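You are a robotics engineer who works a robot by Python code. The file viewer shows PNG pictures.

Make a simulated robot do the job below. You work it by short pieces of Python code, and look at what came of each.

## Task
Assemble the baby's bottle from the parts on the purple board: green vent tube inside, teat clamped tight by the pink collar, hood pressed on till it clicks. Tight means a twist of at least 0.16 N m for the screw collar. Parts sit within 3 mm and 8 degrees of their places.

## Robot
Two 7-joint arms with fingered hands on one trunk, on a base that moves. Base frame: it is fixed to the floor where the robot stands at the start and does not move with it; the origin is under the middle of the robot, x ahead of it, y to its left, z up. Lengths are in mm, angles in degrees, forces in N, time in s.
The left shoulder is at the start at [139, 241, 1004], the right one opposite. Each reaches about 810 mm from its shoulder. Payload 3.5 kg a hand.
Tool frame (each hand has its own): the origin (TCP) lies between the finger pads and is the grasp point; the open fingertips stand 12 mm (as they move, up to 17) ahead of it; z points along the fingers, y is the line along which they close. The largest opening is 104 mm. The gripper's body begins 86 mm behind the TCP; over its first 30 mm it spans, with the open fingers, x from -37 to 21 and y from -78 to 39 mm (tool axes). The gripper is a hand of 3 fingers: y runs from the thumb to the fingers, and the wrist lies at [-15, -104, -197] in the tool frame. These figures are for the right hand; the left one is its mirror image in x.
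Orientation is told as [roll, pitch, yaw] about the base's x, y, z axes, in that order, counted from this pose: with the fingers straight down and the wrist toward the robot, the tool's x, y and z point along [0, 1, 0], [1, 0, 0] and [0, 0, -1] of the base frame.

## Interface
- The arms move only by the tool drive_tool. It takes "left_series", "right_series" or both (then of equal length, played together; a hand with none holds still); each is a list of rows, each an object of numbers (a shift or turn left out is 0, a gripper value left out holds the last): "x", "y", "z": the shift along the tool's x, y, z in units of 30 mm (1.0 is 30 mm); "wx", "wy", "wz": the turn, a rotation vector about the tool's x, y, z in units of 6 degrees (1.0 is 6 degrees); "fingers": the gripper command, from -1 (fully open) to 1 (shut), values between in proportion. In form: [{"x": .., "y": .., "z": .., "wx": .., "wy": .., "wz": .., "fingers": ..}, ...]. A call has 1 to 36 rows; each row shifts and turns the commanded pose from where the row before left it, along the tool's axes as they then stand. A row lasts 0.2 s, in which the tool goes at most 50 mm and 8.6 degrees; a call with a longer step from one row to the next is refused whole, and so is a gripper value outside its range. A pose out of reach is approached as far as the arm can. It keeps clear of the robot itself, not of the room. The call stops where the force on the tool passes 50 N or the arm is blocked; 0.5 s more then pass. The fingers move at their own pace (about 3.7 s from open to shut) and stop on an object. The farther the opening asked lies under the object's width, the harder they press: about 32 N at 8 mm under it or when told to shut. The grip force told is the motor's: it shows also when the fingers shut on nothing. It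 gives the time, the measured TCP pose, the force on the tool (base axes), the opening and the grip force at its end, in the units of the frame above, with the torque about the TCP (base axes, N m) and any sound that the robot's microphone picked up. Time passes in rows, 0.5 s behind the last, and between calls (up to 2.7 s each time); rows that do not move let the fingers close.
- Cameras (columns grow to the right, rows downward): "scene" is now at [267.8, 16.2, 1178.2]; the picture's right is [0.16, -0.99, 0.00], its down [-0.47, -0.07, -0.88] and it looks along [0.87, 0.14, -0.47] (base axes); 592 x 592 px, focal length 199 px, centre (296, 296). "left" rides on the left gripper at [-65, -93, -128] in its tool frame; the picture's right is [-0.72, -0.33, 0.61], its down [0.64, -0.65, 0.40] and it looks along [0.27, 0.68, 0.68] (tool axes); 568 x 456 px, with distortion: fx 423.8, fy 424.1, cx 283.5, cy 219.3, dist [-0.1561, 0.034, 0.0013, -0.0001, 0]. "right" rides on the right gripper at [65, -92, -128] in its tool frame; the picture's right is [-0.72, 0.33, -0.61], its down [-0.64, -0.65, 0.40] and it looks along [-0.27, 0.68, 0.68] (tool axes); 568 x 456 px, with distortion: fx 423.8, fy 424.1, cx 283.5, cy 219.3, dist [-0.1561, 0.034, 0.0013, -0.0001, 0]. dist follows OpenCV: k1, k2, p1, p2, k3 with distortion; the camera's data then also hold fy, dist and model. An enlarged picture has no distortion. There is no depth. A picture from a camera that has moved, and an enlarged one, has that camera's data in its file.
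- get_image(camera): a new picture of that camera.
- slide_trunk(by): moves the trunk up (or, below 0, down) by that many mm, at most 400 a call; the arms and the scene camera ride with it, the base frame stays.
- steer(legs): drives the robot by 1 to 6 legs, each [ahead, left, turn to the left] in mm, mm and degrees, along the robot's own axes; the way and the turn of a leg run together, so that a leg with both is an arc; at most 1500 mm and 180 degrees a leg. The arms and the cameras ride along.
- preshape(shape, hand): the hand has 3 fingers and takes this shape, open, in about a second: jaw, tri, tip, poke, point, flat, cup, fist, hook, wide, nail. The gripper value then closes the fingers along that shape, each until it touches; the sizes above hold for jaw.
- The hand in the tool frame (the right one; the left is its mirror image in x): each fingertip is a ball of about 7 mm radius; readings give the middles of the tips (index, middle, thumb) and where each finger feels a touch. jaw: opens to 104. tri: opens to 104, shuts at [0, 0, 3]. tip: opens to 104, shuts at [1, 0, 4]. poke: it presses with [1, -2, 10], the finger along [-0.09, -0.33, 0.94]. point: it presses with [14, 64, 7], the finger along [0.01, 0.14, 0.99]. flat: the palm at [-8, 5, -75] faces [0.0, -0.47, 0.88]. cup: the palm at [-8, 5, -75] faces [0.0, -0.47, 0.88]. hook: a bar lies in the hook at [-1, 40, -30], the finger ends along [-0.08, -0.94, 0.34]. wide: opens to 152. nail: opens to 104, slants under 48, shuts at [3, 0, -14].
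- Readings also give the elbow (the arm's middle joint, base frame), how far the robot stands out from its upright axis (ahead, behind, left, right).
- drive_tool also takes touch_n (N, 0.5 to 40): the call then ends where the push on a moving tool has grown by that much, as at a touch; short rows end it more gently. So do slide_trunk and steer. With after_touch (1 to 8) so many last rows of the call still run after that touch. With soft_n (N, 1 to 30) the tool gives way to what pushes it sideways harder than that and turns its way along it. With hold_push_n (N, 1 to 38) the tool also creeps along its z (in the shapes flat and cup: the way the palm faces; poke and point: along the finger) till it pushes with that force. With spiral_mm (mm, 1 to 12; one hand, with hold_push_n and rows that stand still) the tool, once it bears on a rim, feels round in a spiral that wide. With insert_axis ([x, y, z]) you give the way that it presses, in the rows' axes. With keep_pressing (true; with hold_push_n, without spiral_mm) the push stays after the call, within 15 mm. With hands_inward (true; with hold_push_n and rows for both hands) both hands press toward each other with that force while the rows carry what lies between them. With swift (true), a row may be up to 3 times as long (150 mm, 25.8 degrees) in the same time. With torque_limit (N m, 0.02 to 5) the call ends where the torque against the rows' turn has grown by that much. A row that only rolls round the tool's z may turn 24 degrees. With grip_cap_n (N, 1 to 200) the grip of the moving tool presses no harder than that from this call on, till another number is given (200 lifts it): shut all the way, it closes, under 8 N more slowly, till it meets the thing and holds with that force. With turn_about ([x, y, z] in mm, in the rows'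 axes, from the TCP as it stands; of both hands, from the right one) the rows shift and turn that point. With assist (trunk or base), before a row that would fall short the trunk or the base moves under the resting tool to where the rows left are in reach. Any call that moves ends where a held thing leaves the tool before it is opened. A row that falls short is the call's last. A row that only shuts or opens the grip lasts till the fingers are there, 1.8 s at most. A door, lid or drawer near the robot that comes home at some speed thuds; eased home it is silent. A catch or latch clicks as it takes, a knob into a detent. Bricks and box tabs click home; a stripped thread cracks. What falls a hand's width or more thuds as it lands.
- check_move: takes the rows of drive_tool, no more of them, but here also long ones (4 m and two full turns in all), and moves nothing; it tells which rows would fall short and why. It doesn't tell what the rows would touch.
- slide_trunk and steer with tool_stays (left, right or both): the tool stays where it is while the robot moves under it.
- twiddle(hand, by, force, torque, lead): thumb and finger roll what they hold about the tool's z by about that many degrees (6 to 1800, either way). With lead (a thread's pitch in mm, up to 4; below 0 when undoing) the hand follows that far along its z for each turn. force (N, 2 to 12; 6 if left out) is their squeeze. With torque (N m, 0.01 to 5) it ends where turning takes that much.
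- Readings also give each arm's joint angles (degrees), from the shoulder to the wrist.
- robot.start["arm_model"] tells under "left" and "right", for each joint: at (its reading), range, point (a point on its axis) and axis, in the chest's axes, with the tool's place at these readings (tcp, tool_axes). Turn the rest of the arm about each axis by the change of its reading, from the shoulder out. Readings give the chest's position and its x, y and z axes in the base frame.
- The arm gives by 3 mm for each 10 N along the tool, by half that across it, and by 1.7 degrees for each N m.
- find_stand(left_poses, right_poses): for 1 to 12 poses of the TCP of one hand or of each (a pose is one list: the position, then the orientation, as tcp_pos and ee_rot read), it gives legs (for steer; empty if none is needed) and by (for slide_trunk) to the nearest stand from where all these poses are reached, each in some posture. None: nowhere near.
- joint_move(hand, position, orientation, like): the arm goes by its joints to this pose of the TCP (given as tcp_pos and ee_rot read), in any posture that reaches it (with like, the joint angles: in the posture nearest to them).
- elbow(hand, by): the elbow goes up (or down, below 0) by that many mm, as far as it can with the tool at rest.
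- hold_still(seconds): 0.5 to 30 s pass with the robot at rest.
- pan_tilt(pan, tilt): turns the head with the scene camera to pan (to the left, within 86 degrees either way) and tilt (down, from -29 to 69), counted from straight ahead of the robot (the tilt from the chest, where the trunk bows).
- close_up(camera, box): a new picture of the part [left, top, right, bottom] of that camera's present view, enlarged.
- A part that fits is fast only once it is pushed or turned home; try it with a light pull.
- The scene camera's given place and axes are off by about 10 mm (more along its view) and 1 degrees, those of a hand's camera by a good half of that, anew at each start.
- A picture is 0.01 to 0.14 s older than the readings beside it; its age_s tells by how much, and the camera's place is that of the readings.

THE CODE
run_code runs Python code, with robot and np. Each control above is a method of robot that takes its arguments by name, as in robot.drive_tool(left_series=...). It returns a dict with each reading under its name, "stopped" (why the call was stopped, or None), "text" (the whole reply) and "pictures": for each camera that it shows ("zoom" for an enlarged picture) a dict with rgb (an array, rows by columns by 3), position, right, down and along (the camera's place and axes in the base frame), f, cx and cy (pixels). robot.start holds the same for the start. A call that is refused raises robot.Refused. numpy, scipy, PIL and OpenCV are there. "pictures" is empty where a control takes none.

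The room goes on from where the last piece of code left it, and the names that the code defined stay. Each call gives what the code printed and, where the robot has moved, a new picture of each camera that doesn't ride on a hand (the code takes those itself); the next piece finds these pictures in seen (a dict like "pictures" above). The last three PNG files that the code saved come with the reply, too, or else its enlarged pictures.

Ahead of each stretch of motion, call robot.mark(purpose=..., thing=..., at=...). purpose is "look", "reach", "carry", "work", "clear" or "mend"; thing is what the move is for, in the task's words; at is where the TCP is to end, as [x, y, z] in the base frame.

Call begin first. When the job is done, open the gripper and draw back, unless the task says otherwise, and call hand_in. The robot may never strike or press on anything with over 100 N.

Request:
begin()

```text
The code runs in /workdir/runs/start0.
clock: 0.0
left_tcp_pos: [456.5, 358.3, 1225.3]
left_ee_rot: [-0.1, -0.1, 0.1]
left_wrist_force: [-0.7, 0.9, 0.0]
left_ft_torque: [-0.01, 0.01, 0.02]
left_finger_gap: 103.6
left_gripper_force: 0.1
left_shape: jaw
left_fingertips: [[-6.1, 58.1, 3.8], [11.5, 58.3, 3.4], [0.6, -58.9, 2.0]]
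left_joint angles: [169.6, 52.9, -85.4, 77.4, 99.4, -115.2, 27.3]
left_elbow: [239.5, 463.2, 1182.9]
right_tcp_pos: [562.9, -26.7, 1238.6]
right_ee_rot: [0.0, 0.1, 0.0]
right_wrist_force: [0.4, 0.3, 0.0]
right_ft_torque: [-0.03, -0.01, 0.02]
right_finger_gap: 103.9
right_gripper_force: 0.0
right_shape: jaw
right_fingertips: [[6.7, 58.3, 2.2], [-11.4, 58.7, 4.0], [0.6, -58.9, 2.2]]
right_joint angles: [152.3, -8.6, -50.1, 32.5, 58.4, -115.0, 36.0]
right_elbow: [340.5, -173.0, 1217.3]
trunk travel left (down, up): [-105.0, 650.0]
robot x, y, heading: [-0.1, -0.1, 0.1]
stands out: [639.0, 240.0, 527.0, 301.0]
chest position: [119.9, -0.0, 1011.2]
chest axes: [[0.9426, 0.0, -0.3339], [0.0, 1.0, 0.0], [0.3339, 0.0, 0.9426]]
head pan, tilt: [8.9, 28.3]
at 0 s; pictures: scene
```

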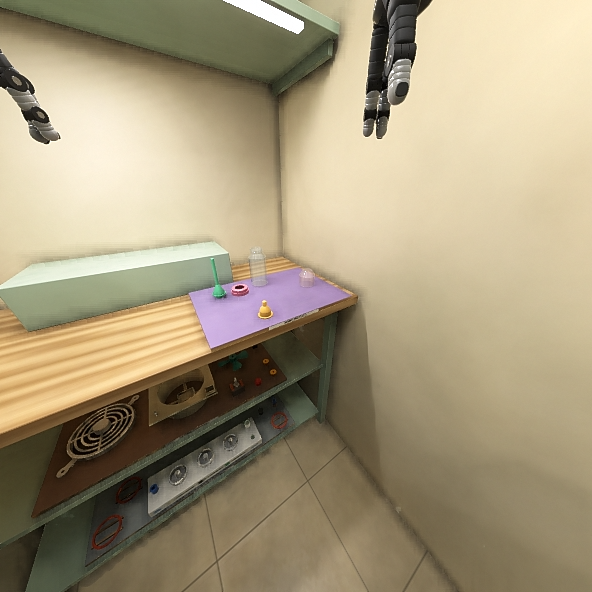

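```python
from PIL import Image
import json
for k,v in robot.start.items():
    if k not in('pictures','text'): print(k,v)
print({k:v for k,v in robot.start['pictures']['scene'].items() if k!='rgb'})
r=robot.close_up(camera='scene',box=[180,220,370,370])
z1=r['pictures']['zoom']
print({k:v for k,v in z1.items() if k!='rgb'}, z1['rgb'].shape)
Image.fromarray(z1['rgb']).save('a.png')
r=robot.close_up(camera='scene',box=[195,235,285,325])
z2=r['pictures']['zoom']
Image.fromarray(z2['rgb']).save('b.png')
r=robot.close_up(camera='scene',box=[250,255,340,345])
z3=r['pictures']['zoom']
Image.fromarray(z3['rgb']).save('c.png')
```

```text
stopped None
clock 0.0
left_tcp_pos [456.5, 358.3, 1225.3]
left_ee_rot [-0.1, -0.1, 0.1]
left_wrist_force [-0.7, 0.9, 0.0]
left_ft_torque [-0.01, 0.01, 0.02]
left_finger_gap 103.6
left_gripper_force 0.1
left_shape jaw
left_fingertips [[-6.1, 58.1, 3.8], [11.5, 58.3, 3.4], [0.6, -58.9, 2.0]]
left_joint angles [169.6, 52.9, -85.4, 77.4, 99.4, -115.2, 27.3]
left_elbow [239.5, 463.2, 1182.9]
right_tcp_pos [562.9, -26.7, 1238.6]
right_ee_rot [0.0, 0.1, 0.0]
right_wrist_force [0.4, 0.3, 0.0]
right_ft_torque [-0.03, -0.01, 0.02]
right_finger_gap 103.9
right_gripper_force 0.0
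right_shape jaw
right_fingertips [[6.7, 58.3, 2.2], [-11.4, 58.7, 4.0], [0.6, -58.9, 2.2]]
right_joint angles [152.3, -8.6, -50.1, 32.5, 58.4, -115.0, 36.0]
right_elbow [340.5, -173.0, 1217.3]
trunk travel left (down, up) [-105.0, 650.0]
robot x, y, heading [-0.1, -0.1, 0.1]
stands out [639.0, 240.0, 527.0, 301.0]
chest position [119.9, -0.0, 1011.2]
chest axes [[0.9426, 0.0, -0.3339], [0.0, 1.0, 0.0], [0.3339, 0.0, 0.9426]]
head pan, tilt [8.9, 28.3]
arm_model {'left': {'at': [169.6, 52.86, -85.42, 77.41, 99.4, -115.17, 27.27], 'range': [[-66.0, 170.0], [-23.0, 147.0], [-147.0, 147.0], [2.0, 144.0], [-164.0, 164.0], [-115.0, 115.0], [-172.0, 172.0]], 'point': [[20.0, 173.5, 0.0], [20.0, 240.5, 0.0], [29.9, 312.6, 53.7], [54.7, 463.6, 202.0], [65.2, 452.9, 294.4], [81.7, 374.6, 465.9], [127.6, 374.5, 435.7]], 'axis': [[0.0, -1.0, 0.0], [-0.9836, 0.0, 0.1806], [-0.109, -0.7971, -0.5939], [0.9919, -0.0482, -0.1174], [-0.0871, 0.4137, -0.9062], [-0.253, -0.8891, -0.3815], [-0.835, 0.0015, 0.5502]], 'slides': [False, False, False, False, False, False, False], 'tcp': [246.2, 359.2, 315.2], 'tool_axes': [[0.001, 1.0, -0.0012], [0.942, -0.0005, 0.3358], [0.3357, -0.0014, -0.942]]}, 'right': {'at': [152.34, -8.63, -50.08, 32.48, 58.44, -114.96, 36.02], 'range': [[-66.0, 170.0], [-23.0, 147.0], [-147.0, 147.0], [2.0, 144.0], [-164.0, 164.0], [-115.0, 115.0], [-172.0, 172.0]], 'point': [[20.0, -173.5, 0.0], [20.0, -240.5, 0.0], [61.5, -226.9, 79.2], [140.5, -173.5, 269.7], [167.4, -142.0, 353.7], [177.5, -40.9, 513.5], [223.4, -40.9, 483.1]], 'axis': [[0.0, -1.0, 0.0], [0.8857, 0.0, -0.4642], [0.4589, 0.1501, 0.8757], [-0.6346, -0.6344, 0.4413], [0.0532, 0.5338, 0.8439], [0.3249, -0.8084, 0.4908], [0.8336, -0.0003, -0.5523]], 'slides': [False, False, False, False, False, False, False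], 'tcp': [341.7, -25.9, 362.3], 'tool_axes': [[-0.0001, 1.0, -0.0008], [0.9428, 0.0004, 0.3334], [0.3334, -0.0007, -0.9428]]}}
{'position': array([ 267.8,   16.2, 1178.2]), 'right': array([ 0.1555, -0.9878,  0.    ]), 'down': array([-0.4689, -0.0738, -0.8802]), 'along': array([ 0.8695,  0.1369, -0.4747]), 'f': 198.6, 'cx': 296.0, 'cy': 296.0, 'age_s': 0.03}
{'position': array([ 267.8,   16.2, 1178.2]), 'right': array([ 0.1555, -0.9878,  0.    ]), 'down': array([-0.4689, -0.0738, -0.8802]), 'along': array([ 0.8695,  0.1369, -0.4747]), 'f': 618.7, 'cx': 361.4, 'cy': 299.1, 'age_s': 0.03} (592, 592, 3)
at 0 s; pictures: a.png, b.png, c.png
```

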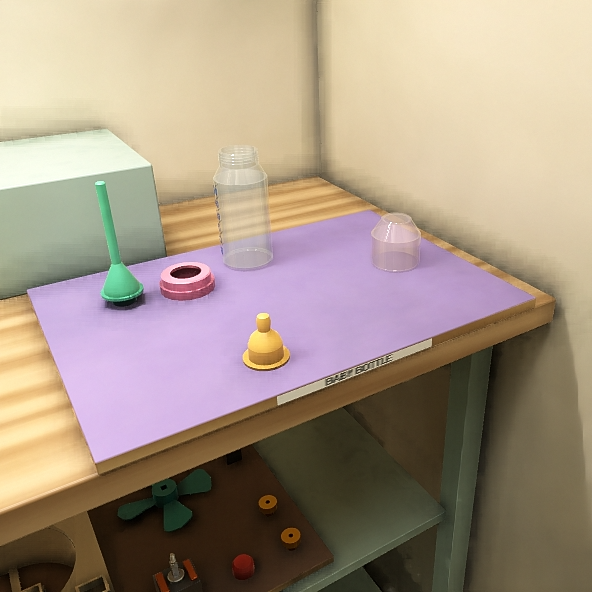

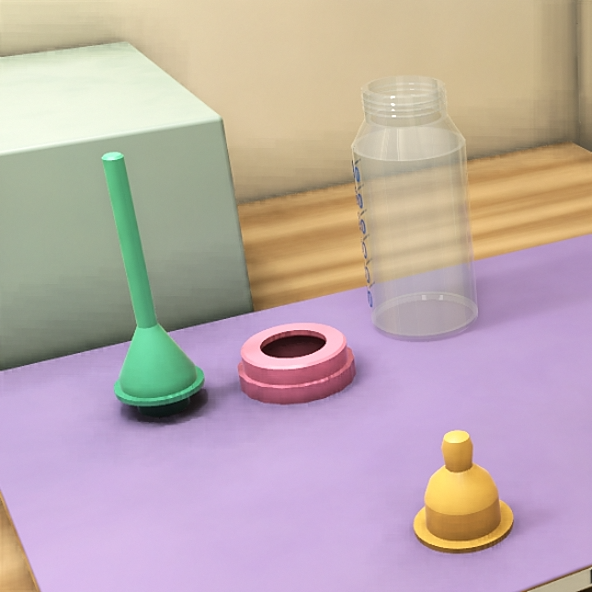

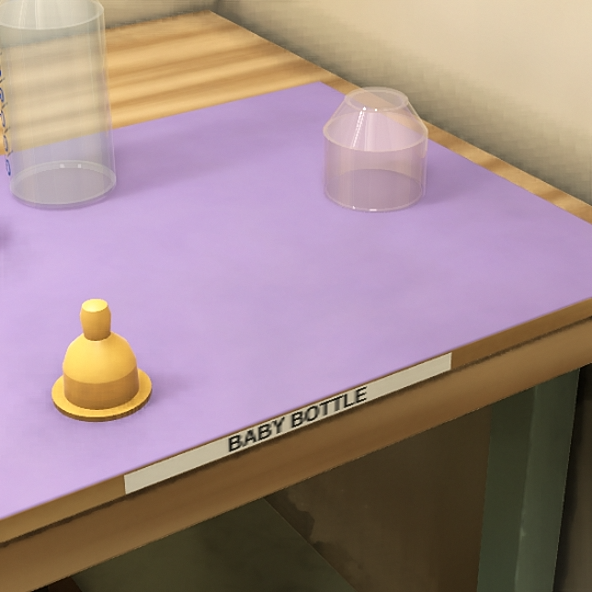

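```python
def cam(p): return {k:v for k,v in p.items() if k!='rgb'}
L0=robot.get_image(camera='left')['pictures']['left']
R0=robot.get_image(camera='right')['pictures']['right']
print(cam(L0));print(cam(R0))
Image.fromarray(np.hstack([L0['rgb'],R0['rgb']])).save('a.png')
r=robot.close_up(camera='scene',box=[200,250,255,305])
z4=r['pictures']['zoom']
Image.fromarray(z4['rgb']).save('b.png')
S0=robot.start['pictures']['scene']
Image.fromarray(S0['rgb']).resize((1184,1184),Image.LANCZOS).save('c.png')
```

```text
{'position': array([ 364.9,  294.2, 1352. ]), 'right': array([-0.3251, -0.7193, -0.6139]), 'down': array([-0.6514,  0.6409, -0.4061]), 'along': array([ 0.6855,  0.2679, -0.6769]), 'f': 423.8, 'cx': 283.5, 'cy': 219.3, 'fy': 424.1, 'dist': array([-1.561e-01,  3.400e-02,  1.300e-03, -1.000e-04,  0.000e+00]), 'model': 'radial', 'age_s': 0.025}
{'position': array([ 472.4,   38.8, 1365.4]), 'right': array([ 0.3263, -0.7184,  0.6144]), 'down': array([-0.6528, -0.6413, -0.4033]), 'along': array([ 0.6837, -0.2695, -0.6782]), 'f': 423.8, 'cx': 283.5, 'cy': 219.3, 'fy': 424.1, 'dist': array([-1.561e-01,  3.400e-02,  1.300e-03, -1.000e-04,  0.000e+00]), 'model': 'radial', 'age_s': 0.044}
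at 0 s; pictures: a.png, b.png, c.png
```

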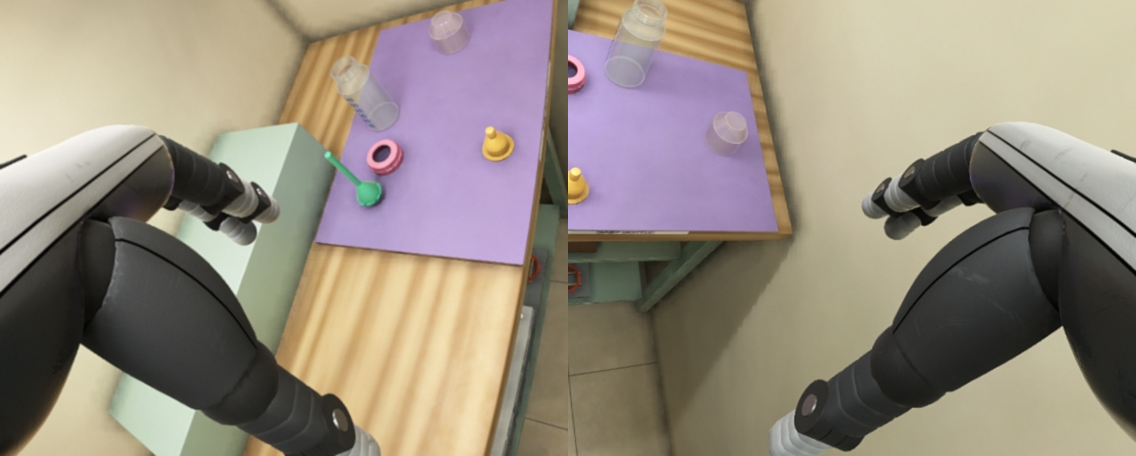

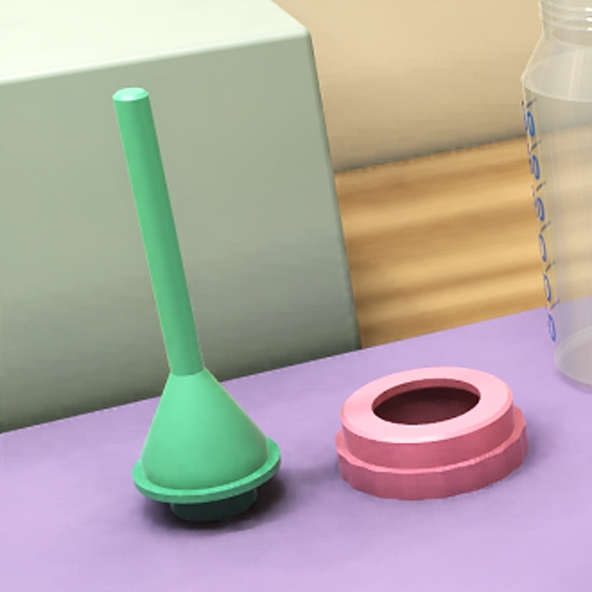

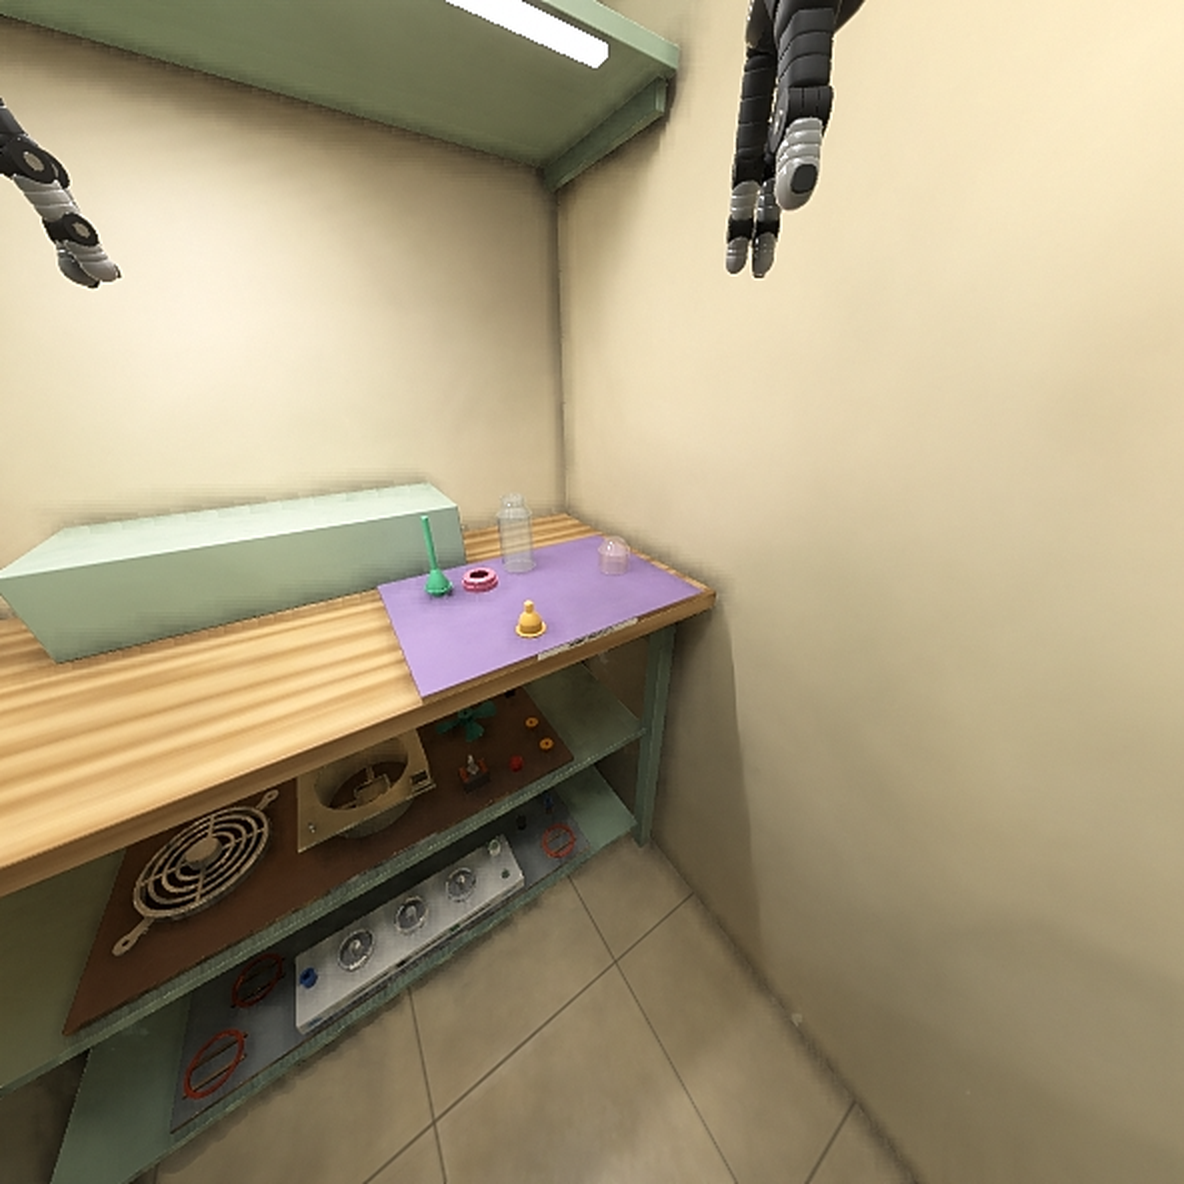

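```python
import cv2
from scipy.spatial.transform import Rotation as Rot
np.set_printoptions(precision=2,suppress=True,linewidth=160)
def zoom(c,box,name=None):
    p=robot.close_up(camera=c,box=box)['pictures']['zoom']
    if name: Image.fromarray(p['rgb']).save(name)
    return p
def ray(p,u,v):
    if 'dist' in p and p['dist'] is not None and np.any(np.array(p['dist'])!=0):
        K=np.array([[p['f'],0,p['cx']],[0,p.get('fy',p['f']),p['cy']],[0,0,1]])
        x,y=cv2.undistortPoints(np.array([[[u,v]]],float),K,np.array(p['dist']))[0,0]
    else:
        x=(u-p['cx'])/p['f'];y=(v-p['cy'])/p.get('fy',p['f'])
    d=np.array(p['along'])+x*np.array(p['right'])+y*np.array(p['down'])
    return np.array(p['position'],float),d/np.linalg.norm(d)
def proj(p,X):
    X=np.atleast_2d(X)-np.array(p['position'])
    x=X@np.array(p['right']);y=X@np.array(p['down']);z=X@np.array(p['along'])
    x=x/z;y=y/z
    if 'dist' in p and p['dist'] is not None:
        k1,k2,p1,p2,k3=p['dist'];r2=x*x+y*y;s=1+k1*r2+k2*r2*r2+k3*r2**3
        x,y=x*s+2*p1*x*y+p2*(r2+2*x*x),y*s+p1*(r2+2*y*y)+2*p2*x*y
    return np.stack([p['cx']+p['f']*x,p['cy']+p.get('fy',p['f'])*y],1)
def tri(obs):
    A=np.zeros((3,3));b=np.zeros(3);rs=[]
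    for p,u,v in obs:
        o,d=ray(p,u,v);M=np.eye(3)-np.outer(d,d);A+=M;b+=M@o;rs.append((o,M))
    X=np.linalg.solve(A,b)
    return X,[round(float(np.linalg.norm(M@(X-o))),1) for o,M in rs]
def onz(p,u,v,z):
    o,d=ray(p,u,v);return o+d*(z-o[2])/d[2]
zl1=zoom('left',[300,40,460,220],'a.png');print(cam(zl1),zl1['rgb'].shape)
zl2=zoom('left',[400,0,568,180],'b.png')
zr1=zoom('right',[0,0,250,250],'c.png')
```

```text
{'position': array([ 364.9,  294.2, 1352. ]), 'right': array([-0.33, -0.72, -0.61]), 'down': array([-0.65,  0.64, -0.41]), 'along': array([ 0.69,  0.27, -0.68]), 'f': 1005.2, 'cx': 42.2, 'cy': 451.4, 'age_s': 0.025} (453, 568, 3)
at 0 s; pictures: a.png, b.png, c.png
```

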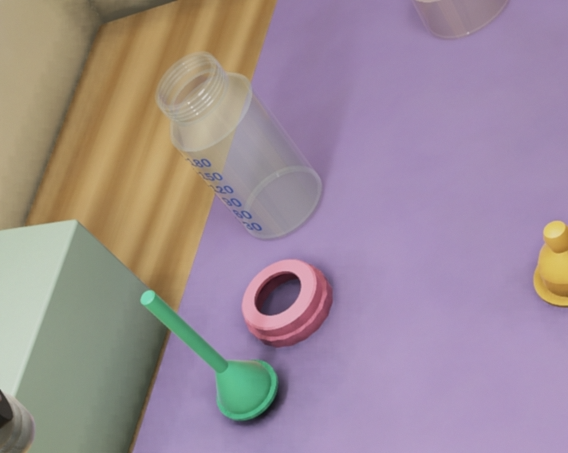

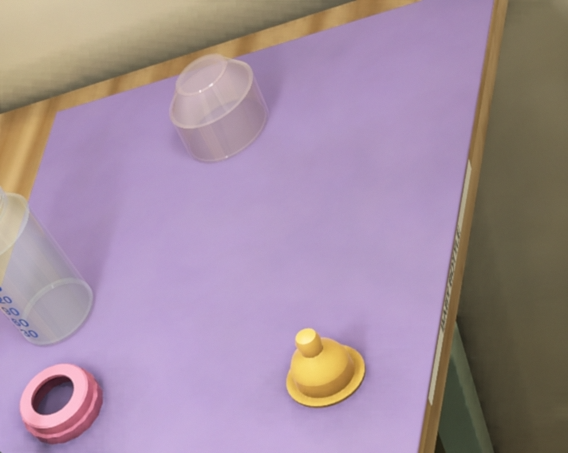

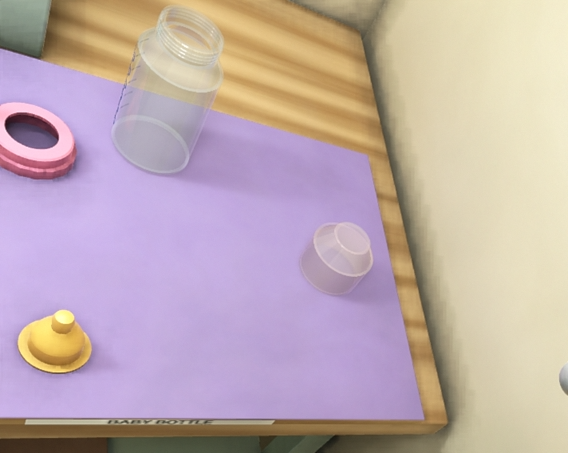

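```python
pts={
'teat_top':[(z2,457,437),(zl2,305.5,336),(zr1,64,317)],
'collar_top':[(z2,293.5,344),(zl1,278,293),(zr1,32,130)],
'bottle_top':[(z2,403,86),(zl1,186,79),(zr1,192,29)],
'bottle_bot':[(z2,425,314),(zl1,283,201),(zr1,151,143)],
'hood_top':[(z3,376,99),(zl2,201,74),(zr1,352,238)],
'tube_top':[(z2,113,156),(zl1,148.5,297.5)],
'board_far_r':[(z3,324,82),(zl2,57,111),(zr1,368,156)],
'board_near_r':[(z1,536,296),(zr1,424,419)],
'board_near_l':[(z1,96,464),(L0,523,263)],
'board_far_l':[(z1,27,290),(L0,317,241)],
'label_r':[(z3,451,352),(zl2,470,160),(zr1,275,420)],
'label_l':[(z3,125,476),(zl2,428,400),(zr1,25,420)],
'box_corner':[(z2,222,118),(zl1,77,221)],
'box_back':[(z2,127,41),(L0,223,133)],
'bench_far_r':[(z1,320,177),(zl1,104,22),(zr1,362,35)],
'bench_near_r':[(z1,555,299),(zr1,447,424)],
}
P={}
for k,o in pts.items():
    P[k],e=tri(o);print(k,P[k],e)
d=P['board_near_r']-P['board_near_l'];print(np.degrees(np.arctan2(d[1],d[0])),np.linalg.norm(d))
d=P['board_far_r']-P['board_near_r'];print(np.degrees(np.arctan2(d[1],d[0])),np.linalg.norm(d))
for uv in [(326,422),(460,590),(420,545)]: print(onz(S0,*uv,0))
```

```text
teat_top [698.01 171.93 913.57] [6.8, 8.6, 2.1]
collar_top [805.88 289.35 894.53] [6.8, 8.7, 2.1]
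bottle_top [ 877.18  247.64 1003.8 ] [7.9, 9.0, 1.2]
bottle_bot [878.23 248.36 881.21] [7.4, 8.9, 2.8]
hood_top [902.66  84.58 928.73] [8.9, 9.0, 3.1]
tube_top [ 762.19  338.51 1000.78] [7.8, 7.8]
board_far_r [1057.87  135.89  878.59] [10.9, 9.1, 4.1]
board_near_r [841.81 -66.04 882.78] [6.5, 6.5]
board_near_l [555.19 251.02 871.93] [4.8, 4.8]
board_far_l [764.69 444.68 883.5 ] [6.1, 6.1]
label_r [753.69  33.27 870.8 ] [8.2, 9.9, 4.1]
label_l [649.9  149.31 867.79] [7.0, 8.8, 2.2]
box_corner [879.04 348.32 982.73] [8.7, 8.7]
box_back [995.83 462.71 991.66] [8.1, 8.1]
bench_far_r [1220.62  243.66  870.11] [11.0, 9.3, 3.7]
bench_near_r [865.13 -89.5  868.8 ] [6.3, 6.3]
-47.88650533067939 427.54338098117194
43.06232386584952 295.7623826260526
[946.92 -51.24   0.  ]
[ 469.12 -506.09    0.  ]
[ 550.5  -411.09    0.  ]
at 0 s; pictures: none, as the robot has not moved
```

```python
th=np.radians(43);U=np.array([np.cos(th),np.sin(th),0]);V=np.array([-np.sin(th),np.cos(th),0]);Z=np.array([0,0,1.])
def uv(X): X=np.array(X);return np.array([X@U,X@V,X[2]])
def onplane(p,u,v,n,c):
    o,d=ray(p,u,v);return o+d*(c-o@n)/(d@n)
for k in P: print(k,uv(P[k]))
for px in [(340,23.5),(340,36),(333,58),(276,96),(271,83),(283,256)]:
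    print(px,uv(onplane(S0,*px,V,-665)))
print(uv(onplane(S0,0,12,U,1065)))
AM=robot.start['arm_model']
R0m=np.array([[0,1,0],[1,0,0],[0,0,-1.]]).T
def rpy2R(e): return Rot.from_euler('xyz',e,degrees=True).as_matrix()@R0m
def R2rpy(R): return Rot.from_matrix(R@R0m.T).as_euler('xyz',degrees=True)
def rodr(a,t):
    K=np.array([[0,-a[2],a[1]],[a[2],0,-a[0]],[-a[1],a[0],0]]);return np.eye(3)+np.sin(t)*K+(1-np.cos(t))*K@K
MD={h:dict(at=np.array(AM[h]['at']),pt=np.array(AM[h]['point']),ax=np.array([np.array(a)/np.linalg.norm(a) for a in AM[h]['axis']]),tcp=np.array(AM[h]['tcp']),R=Rot.from_matrix(np.array(AM[h]['tool_axes']).T).as_matrix(),rg=np.array(AM[h]['range'])) for h in AM}
def fk(h,q,ch):
    m=MD[h];R=ch[1].copy();t=ch[0].copy();ps=[];as_=[]
    for i in range(7):
        p=R@m['pt'][i]+t;a=R@m['ax'][i];ps.append(p);as_.append(a)
        Q=rodr(a,np.radians(q[i]-m['at'][i]));R=Q@R;t=Q@(t-p)+p
    return R@m['tcp']+t,R@m['R'],np.array(ps),np.array(as_)
def chest(r): return np.array(r['chest position'],float),Rot.from_matrix(np.array(r['chest axes']).T).as_matrix()
def ik(h,p,R,ch,q0,it=80,ns=0.03):
    m=MD[h];q=np.array(q0,float);mid=m['rg'].mean(1);hw=(m['rg'][:,1]-m['rg'][:,0])/2
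    for k in range(it):
        x,Rc,ps,ax=fk(h,q,ch)
        e=np.r_[(p-x)/300,Rot.from_matrix(R@Rc.T).as_rotvec()]
        J=np.vstack([np.cross(ax,x-ps).T/300,ax.T])
        Ji=J.T@np.linalg.inv(J@J.T+1e-4*np.eye(6))
        g=-((q-mid)/hw)**3*ns*(k<it-8)*5
        dq=Ji@e+(np.eye(7)-Ji@J)@g
        dq*=min(1,0.3/max(1e-9,np.abs(dq).max()))
        q=np.clip(q+np.degrees(dq),m['rg'][:,0],m['rg'][:,1])
    x,Rc,ps,ax=fk(h,q,ch)
    return q,np.linalg.norm(p-x),np.degrees(np.linalg.norm(Rot.from_matrix(R@Rc.T).as_rotvec())),ps
st=robot.start
for h in('left','right'):
    x,R,ps,ax=fk(h,st[h+'_joint angles'],chest(st));print(x,R2rpy(R));print(ps); print((ps-x)@R)
print(fk('right',[0,0,0,2,0,0,0],(np.zeros(3),np.eye(3)))[:3])
print(robot.find_stand(right_poses=[[877,248,1100,0,0,0],[877,248,1010,0,0,0],[877,248,1010,0,0,100],[806,289,890,0,0,45],[698,172,900,0,0,45],[903,85,900,0,0,20]],left_poses=[[762,338,990,0,0,0]]))
```

```text
teat_top [ 627.75 -350.3   913.57]
collar_top [ 786.72 -337.99  894.53]
bottle_top [ 810.42 -417.12 1003.8 ]
bottle_bot [ 811.68 -417.31  881.21]
hood_top [ 717.85 -553.75  928.73]
tube_top [ 788.3  -272.24 1000.78]
board_far_r [ 866.36 -622.09  878.59]
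board_near_r [ 570.62 -622.41  882.78]
board_near_l [ 577.24 -195.05  871.93]
board_far_l [ 862.53 -196.3   883.5 ]
label_r [ 573.9  -489.68  870.8 ]
label_l [ 577.14 -334.03  867.79]
box_corner [ 880.45 -344.76  982.73]
box_back [1043.87 -340.75  991.66]
bench_far_r [1058.88 -654.26  870.11]
bench_near_r [ 571.68 -655.47  868.8 ]
(340, 23.5) [ 750.32 -665.   1526.15]
(340, 36) [ 747.25 -665.   1505.11]
(333, 58) [ 767.87 -665.   1475.06]
(276, 96) [1069.38 -665.   1478.69]
(271, 83) [1103.03 -665.   1522.5 ]
(283, 256) [1055.52 -665.    879.56]
[1065.    -24.78 1494.6 ]
[ 457.06  359.47 1226.07] [-0.14 -0.1   0.02]
[[ 138.75  173.5  1004.52]
 [ 138.75  240.5  1004.52]
 [ 165.99  312.64 1051.79]
 [ 238.82  463.74 1183.21]
 [ 279.55  453.13 1266.82]
 [ 352.35  374.98 1423.06]
 [ 385.52  374.86 1379.26]]
[[-185.34 -318.75  221.45]
 [-118.34 -318.73  221.28]
 [ -46.33 -291.39  173.89]
 [ 104.44 -218.28   42.23]
 [  93.61 -177.41  -41.29]
 [  15.06 -104.36 -197.2 ]
 [  15.04  -71.27 -153.35]]
[ 563.18  -26.34 1238.35] [-0.09  0.07 -0.03]
[[ 138.75 -173.5  1004.52]
 [ 138.75 -240.5  1004.52]
 [ 204.36 -226.95 1065.28]
 [ 342.57 -173.65 1218.38]
 [ 396.02 -142.17 1288.56]
 [ 459.    -41.08 1435.78]
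 [ 492.08  -41.15 1391.78]]
[[-147.03 -424.08  234.55]
 [-214.03 -424.04  234.65]
 [-200.53 -358.51  173.8 ]
 [-147.39 -220.51   20.45]
 [-115.99 -167.16  -49.83]
 [ -15.1  -104.4  -197.28]
 [ -15.08  -71.26 -153.32]]
(array([   2.09, -225.43, -802.36]), array([[ 0.  ,  0.82, -0.57],
       [ 1.  , -0.  , -0.  ],
       [-0.  , -0.57, -0.82]]), array([[  20.  , -173.5 ,    0.  ],
       [  20.  , -240.5 ,    0.  ],
       [  20.01, -240.47,  -90.44],
       [  48.71, -240.52, -301.53],
       [  23.09, -240.53, -391.62],
       [  29.68, -240.51, -580.87],
       [  31.63, -240.5 , -635.89]]))
{'stopped': None, 'text': 'legs: [[375.0, 225.0, 0.0]]\nby: 200.0', 'legs': [[375.0, 225.0, 0.0]], 'by': 200.0, 'pictures': {}}
at 0 s; pictures: scene
```

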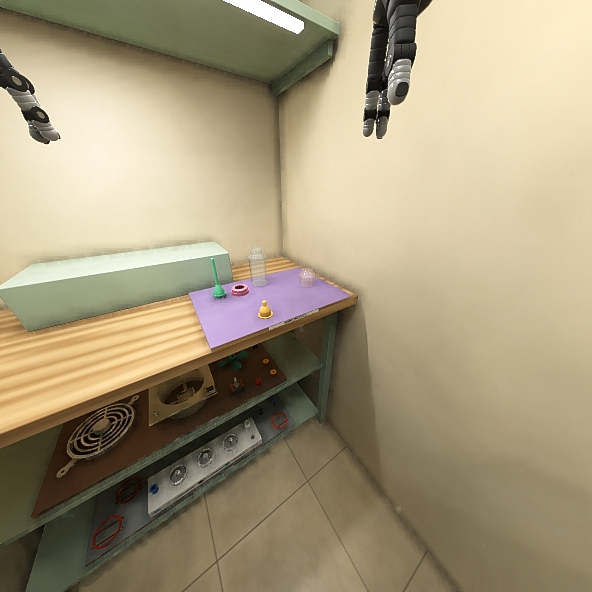

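```python
LOG=[]
def show(r,hs=('left','right')):
    global st
    st=r;LOG.append({k:v for k,v in r.items() if k!='pictures'})
    print('t',r['clock'],'stopped:',r['stopped'])
    known=('tcp_pos','ee_rot','wrist_force','ft_torque','finger_gap','gripper_force','fingertips','joint angles','elbow','shape')
    for h in hs:
        print(h,*[f"{k}={r.get(h+'_'+k)}" for k in known],'elbow_uv',uv(r[h+'_elbow']))
    for k,v in r.items():
        if k not in('text','pictures','clock','stopped') and not any(k==h+'_'+n for h in('left','right') for n in known): print(' ',k,v)
robot.mark(purpose='reach',thing='green vent tube',at=[762,338,985])
r=robot.slide_trunk(by=270,tool_stays='both');show(r)
r=robot.pan_tilt(pan=0,tilt=48);show(r,())
print(r['text'])
```

```text
t 4.7 stopped: None
left tcp_pos=[456.0, 358.0, 1224.9] ee_rot=[-0.1, -0.1, 0.1] wrist_force=[-0.5, -0.6, 0.6] ft_torque=[-0.03, 0.03, 0.03] finger_gap=103.6 gripper_force=0.1 fingertips=[[-6.1, 58.1, 3.8], [11.5, 58.3, 3.4], [0.6, -58.9, 2.0]] joint angles=[132.8, 75.3, -105.4, 114.4, 84.5, -77.1, 39.7] elbow=[133.1, 528.9, 1338.5] shape=jaw elbow_uv [ 458.05  296.04 1338.5 ]
right tcp_pos=[563.7, -25.6, 1236.7] ee_rot=[0.0, 0.1, 0.0] wrist_force=[-0.6, 0.4, 0.1] ft_torque=[-0.01, 0.0, -0.01] finger_gap=103.7 gripper_force=0.1 fingertips=[[6.7, 58.3, 2.2], [-11.4, 58.7, 4.0], [0.6, -58.9, 2.2]] joint angles=[98.1, 9.7, -64.4, 79.3, 53.7, -100.0, 58.7] elbow=[345.9, -263.8, 1312.8] shape=jaw elbow_uv [  73.06 -428.83 1312.8 ]
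  trunk travel left (down, up) [-375.0, 380.0]
  robot x, y, heading [-0.1, -0.1, 0.1]
  stands out [639.0, 240.0, 593.0, 338.0]
  chest position [28.0, 1.1, 1281.0]
  chest axes [[0.9972, 0.0, -0.0754], [0.0, 1.0, 0.0001], [0.0754, -0.0001, 0.9972]]
  head pan, tilt [8.9, 28.3]
t 5.9 stopped: None
  trunk travel left (down, up) [-375.0, 380.0]
  robot x, y, heading [-0.1, -0.1, 0.1]
  stands out [639.0, 240.0, 593.0, 338.0]
  chest position [28.4, 1.2, 1281.0]
  chest axes [[0.9971, 0.0, -0.0757], [0.0, 1.0, 0.0], [0.0757, 0.0, 0.9971]]
  head pan, tilt [0.0, 48.0]
clock: 5.9
left_tcp_pos: [456.4, 358.2, 1225.2]
left_ee_rot: [-0.1, -0.1, 0.1]
left_wrist_force: [-0.8, 0.0, 0.0]
left_ft_torque: [-0.02, -0.01, -0.01]
left_finger_gap: 103.6
left_gripper_force: 0.0
left_shape: jaw
left_fingertips: [[-6.1, 58.1, 3.8], [11.5, 58.3, 3.4], [0.6, -58.9, 2.0]]
left_joint angles: [132.8, 75.3, -105.4, 114.4, 84.5, -77.1, 39.6]
left_elbow: [133.1, 528.9, 1338.5]
right_tcp_pos: [562.2, -25.4, 1239.4]
right_ee_rot: [0.0, 0.1, 0.0]
right_wrist_force: [0.2, -0.5, -0.3]
right_ft_torque: [0.03, 0.0, -0.01]
right_finger_gap: 103.7
right_gripper_force: 0.0
right_shape: jaw
right_fingertips: [[6.7, 58.3, 2.2], [-11.4, 58.7, 4.0], [0.6, -58.9, 2.2]]
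right_joint angles: [98.1, 9.7, -64.3, 79.2, 53.7, -100.1, 58.7]
right_elbow: [345.9, -263.8, 1312.8]
trunk travel left (down, up): [-375.0, 380.0]
robot x, y, heading: [-0.1, -0.1, 0.1]
stands out: [639.0, 240.0, 593.0, 338.0]
chest position: [28.4, 1.2, 1281.0]
chest axes: [[0.9971, 0.0, -0.0757], [0.0, 1.0, 0.0], [0.0757, 0.0, 0.9971]]
head pan, tilt: [0.0, 48.0]
at 6 s; pictures: scene
```

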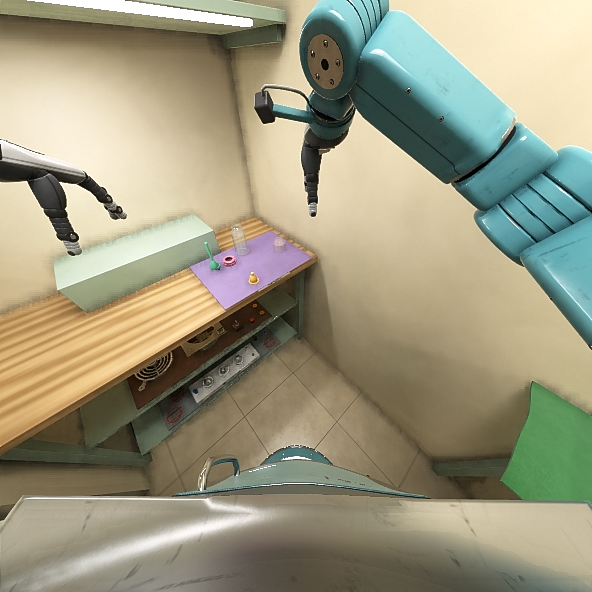

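```python
S1=seen['scene'];print(cam(S1))
zb=zoom('scene',[220,390,380,520],'a.png')
zc=zoom('scene',[400,350,592,542],'b.png')
z5=zoom('scene',[185,200,325,320],'c.png')
for h in (150,250,350): print(h,onz(S1,298,445,h),onz(S1,265,461,h),onz(S1,332,464,h))
print('leg',uv(onz(S1,435,460,0)),uv(onz(S1,435,475,0)))
for h in (750,880): print(uv(onz(S1,533,381,h)),uv(onz(S1,501,480,h)))
print('bench leg',uv(onz(S1,300,338,0)),uv(onz(S1,150,460,0)))
```

```text
{'position': array([ 134.1,    0. , 1422.7]), 'right': array([ 0., -1.,  0.]), 'down': array([-0.74, -0.  , -0.67]), 'along': array([ 0.67,  0.  , -0.74]), 'f': 198.6, 'cx': 296.0, 'cy': 296.0, 'age_s': 0.041}
150 [248.44 -10.27 150.  ] [185.02 152.94 150.  ] [ 173.78 -176.2   150.  ]
250 [239.46  -9.46 250.  ] [181.02 140.92 250.  ] [ 170.66 -162.36  250.  ]
350 [230.47  -8.65 350.  ] [177.02 128.91 350.  ] [ 167.54 -148.51  350.  ]
leg [-381.15 -695.34    0.  ] [-406.54 -632.22    0.  ]
[-265.72 -818.4   750.  ] [-256.15 -457.66  750.  ]
[-195.42 -677.92  880.  ] [-187.7  -386.89  880.  ]
bench leg [ 678.54 -676.87    0.  ] [693.25 457.28   0.  ]
at 6 s; pictures: a.png, b.png, c.png
```

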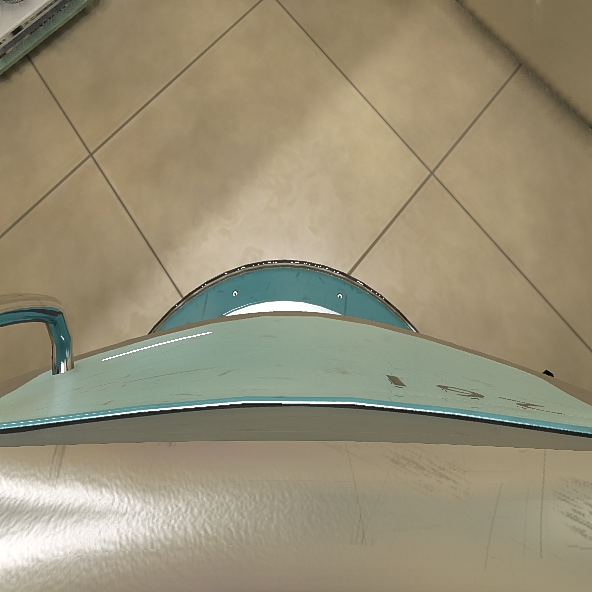

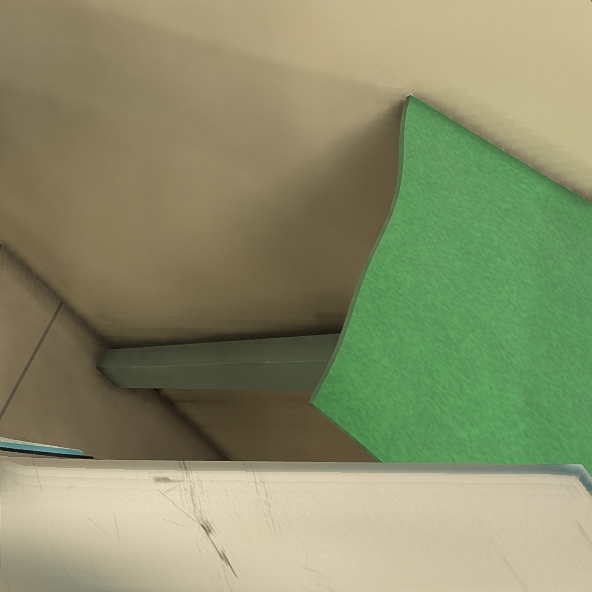

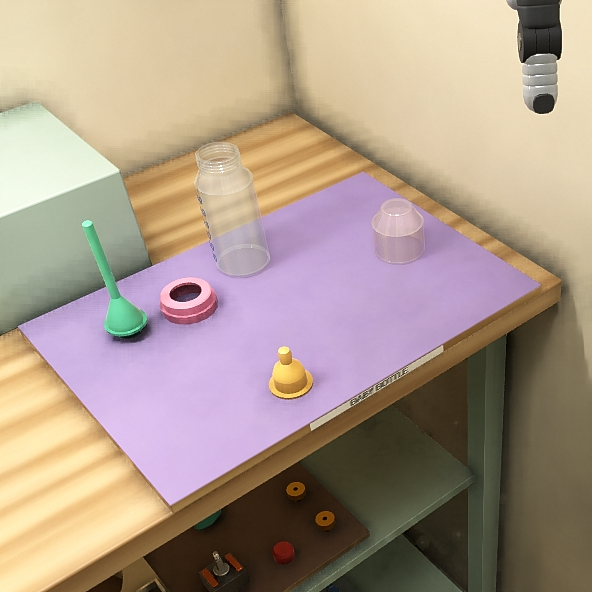

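```python
from scipy.spatial.transform import Slerp
c0=chest(robot.start);c1=chest(st)
for h in('left','right'):
  for ns in (0,0.002,0.01):
    q=np.array(robot.start[h+'_joint angles']);p=np.array(st[h+'_tcp_pos']);R=rpy2R(st[h+'_ee_rot'])
    for s in np.linspace(0,1,30):
        c=(c0[0]+s*(c1[0]-c0[0]),Slerp([0,1],Rot.from_matrix([c0[1],c1[1]]))(s).as_matrix())
        q,e,a,ps=ik(h,p,R,c,q,it=10,ns=ns)
    print(h,ns,q,ps[3])
  print('   real',st[h+'_joint angles'],st[h+'_elbow'])
pts['teat_top'].append((z5,284.5,350));pts['collar_top'].append((z5,186,291.5));pts['bottle_top'].append((z5,217,152));pts['bottle_bot'].append((z5,242,258));pts['hood_top'].append((z5,396.5,207));pts['tube_top'].append((z5,87,223.5))
pts['board_far_r'].append((z5,363,172));pts['board_near_r'].append((z5,541,286));pts['board_near_l'].append((z5,171,505));pts['board_far_l'].append((z5,19,327));pts['label_r'].append((z5,443,346));pts['label_l'].append((z5,310,422));pts['box_corner'].append((z5,119,170));pts['box_back'].append((z5,35,102));pts['bench_far_r'].append((z5,296,113));pts['bench_near_r'].append((z5,562,283))
from scipy.optimize import least_squares
for p in (z1,z2,z3,z4,z5,S0,S1): p['c']='scene'
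for p in (zl1,zl2,L0): p['c']='left'
for p in (zr1,R0): p['c']='right'
CAL={c:np.zeros(6) for c in('scene','left','right')}
def corr(p,cal=None):
    k=(cal or CAL)[p['c']];A=np.array([p['right'],p['down'],p['along']]).T
    B=A@Rot.from_rotvec(np.radians(k[3:])).as_matrix()
    q=dict(p);q['position']=np.array(p['position'])+A@k[:3];q['right'],q['down'],q['along']=B.T
    return q
def ba(pts):
    names=list(pts)
    def un(x): return {c:x[6*i:6*i+6] for i,c in enumerate(CAL)},x[18:].reshape(-1,3)
    def res(x):
        cal,X=un(x);r=[cal['scene']/[6,6,10,.6,.6,.6],cal['left']/[3.5,3.5,6,.35,.35,.35],cal['right']/[3.5,3.5,6,.35,.35,.35]]
        cc={}
        for n,Xn in zip(names,X):
            for p,u,v in pts[n]:
                if id(p) not in cc: cc[id(p)]=corr(p,cal)
                q=cc[id(p)];r.append((proj(q,Xn)[0]-[u,v])/1.2)
        return np.concatenate(r)
    x0=np.r_[np.zeros(18),np.concatenate([tri(pts[n])[0] for n in names])]
    s=least_squares(res,x0,loss='soft_l1');cal,X=un(s.x)
    print('rms',np.sqrt(np.mean(s.fun[18:]**2))*1.2,cal)
    return cal,dict(zip(names,X))
CAL,P=ba(pts)
for k in P: print(k,P[k],uv(P[k]))
```

```text
left 0 [ 133.2    75.42 -105.67  115.12   84.4   -77.17   40.4 ] [ 133.19  526.6  1337.93]
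left 0.002 [125.16  75.81 -96.42 115.11  83.23 -79.34  40.16] [ 137.26  527.08 1328.84]
left 0.01 [109.24  75.63 -78.19 115.11  80.95 -83.5   39.58] [ 145.52  526.86 1311.48]
   real [132.8, 75.3, -105.4, 114.4, 84.5, -77.1, 39.6] [133.1, 528.9, 1338.5]
right 0 [ 99.19  10.39 -65.78  79.86  55.43 -99.47  59.66] [ 347.57 -267.95 1316.73]
right 0.002 [101.41  11.3  -69.22  79.86  58.5  -97.33  61.06] [ 345.74 -272.06 1326.72]
right 0.01 [107.49  13.03 -78.39  79.86  66.23 -91.42  64.16] [ 339.25 -279.87 1353.47]
   real [98.1, 9.7, -64.3, 79.2, 53.7, -100.1, 58.7] [345.9, -263.8, 1312.8]
rms 0.6708934185327567 {'scene': array([-1.98, 11.55,  8.  , -0.19, -0.23, -0.1 ]), 'left': array([-2.88, -3.64, -3.21, -0.15, -0.34, -0.2 ]), 'right': array([-1.06,  2.31, -5.3 , -0.27,  0.45,  0.32])}
teat_top [706.02 173.94 899.85] [ 634.98 -354.29  899.85]
collar_top [820.85 296.09 876.87] [ 802.27 -343.27  876.87]
bottle_top [896.95 253.93 988.8 ] [ 829.17 -426.    988.8 ]
bottle_bot [896.83 254.2  862.46] [ 829.26 -425.73  862.46]
hood_top [922.49  84.5  911.62] [ 732.29 -567.34  911.62]
tube_top [781.03 348.07 983.93] [ 808.6  -278.1   983.93]
board_far_r [1089.07  138.13  856.78] [ 890.7  -641.72  856.78]
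board_near_r [857.26 -69.92 858.97] [ 579.27 -635.79  858.97]
board_near_l [561.05 253.77 856.14] [ 583.4  -197.03  856.14]
board_far_l [784.23 459.77 860.7 ] [ 887.11 -198.59  860.7 ]
label_r [762.86  31.98 856.44] [ 579.73 -496.88  856.44]
label_l [655.34 150.31 855.31] [ 581.8  -337.01  855.31]
box_corner [904.12 359.76 964.94] [ 906.58 -353.49  964.94]
box_back [1037.98  487.27  970.35] [1091.45 -351.54  970.35]
bench_far_r [1267.54  251.95  843.88] [1098.85 -680.19  843.88]
bench_near_r [881.77 -94.71 844.32] [ 580.3  -670.63  844.32]
at 6 s; pictures: none, as the robot has not moved
```

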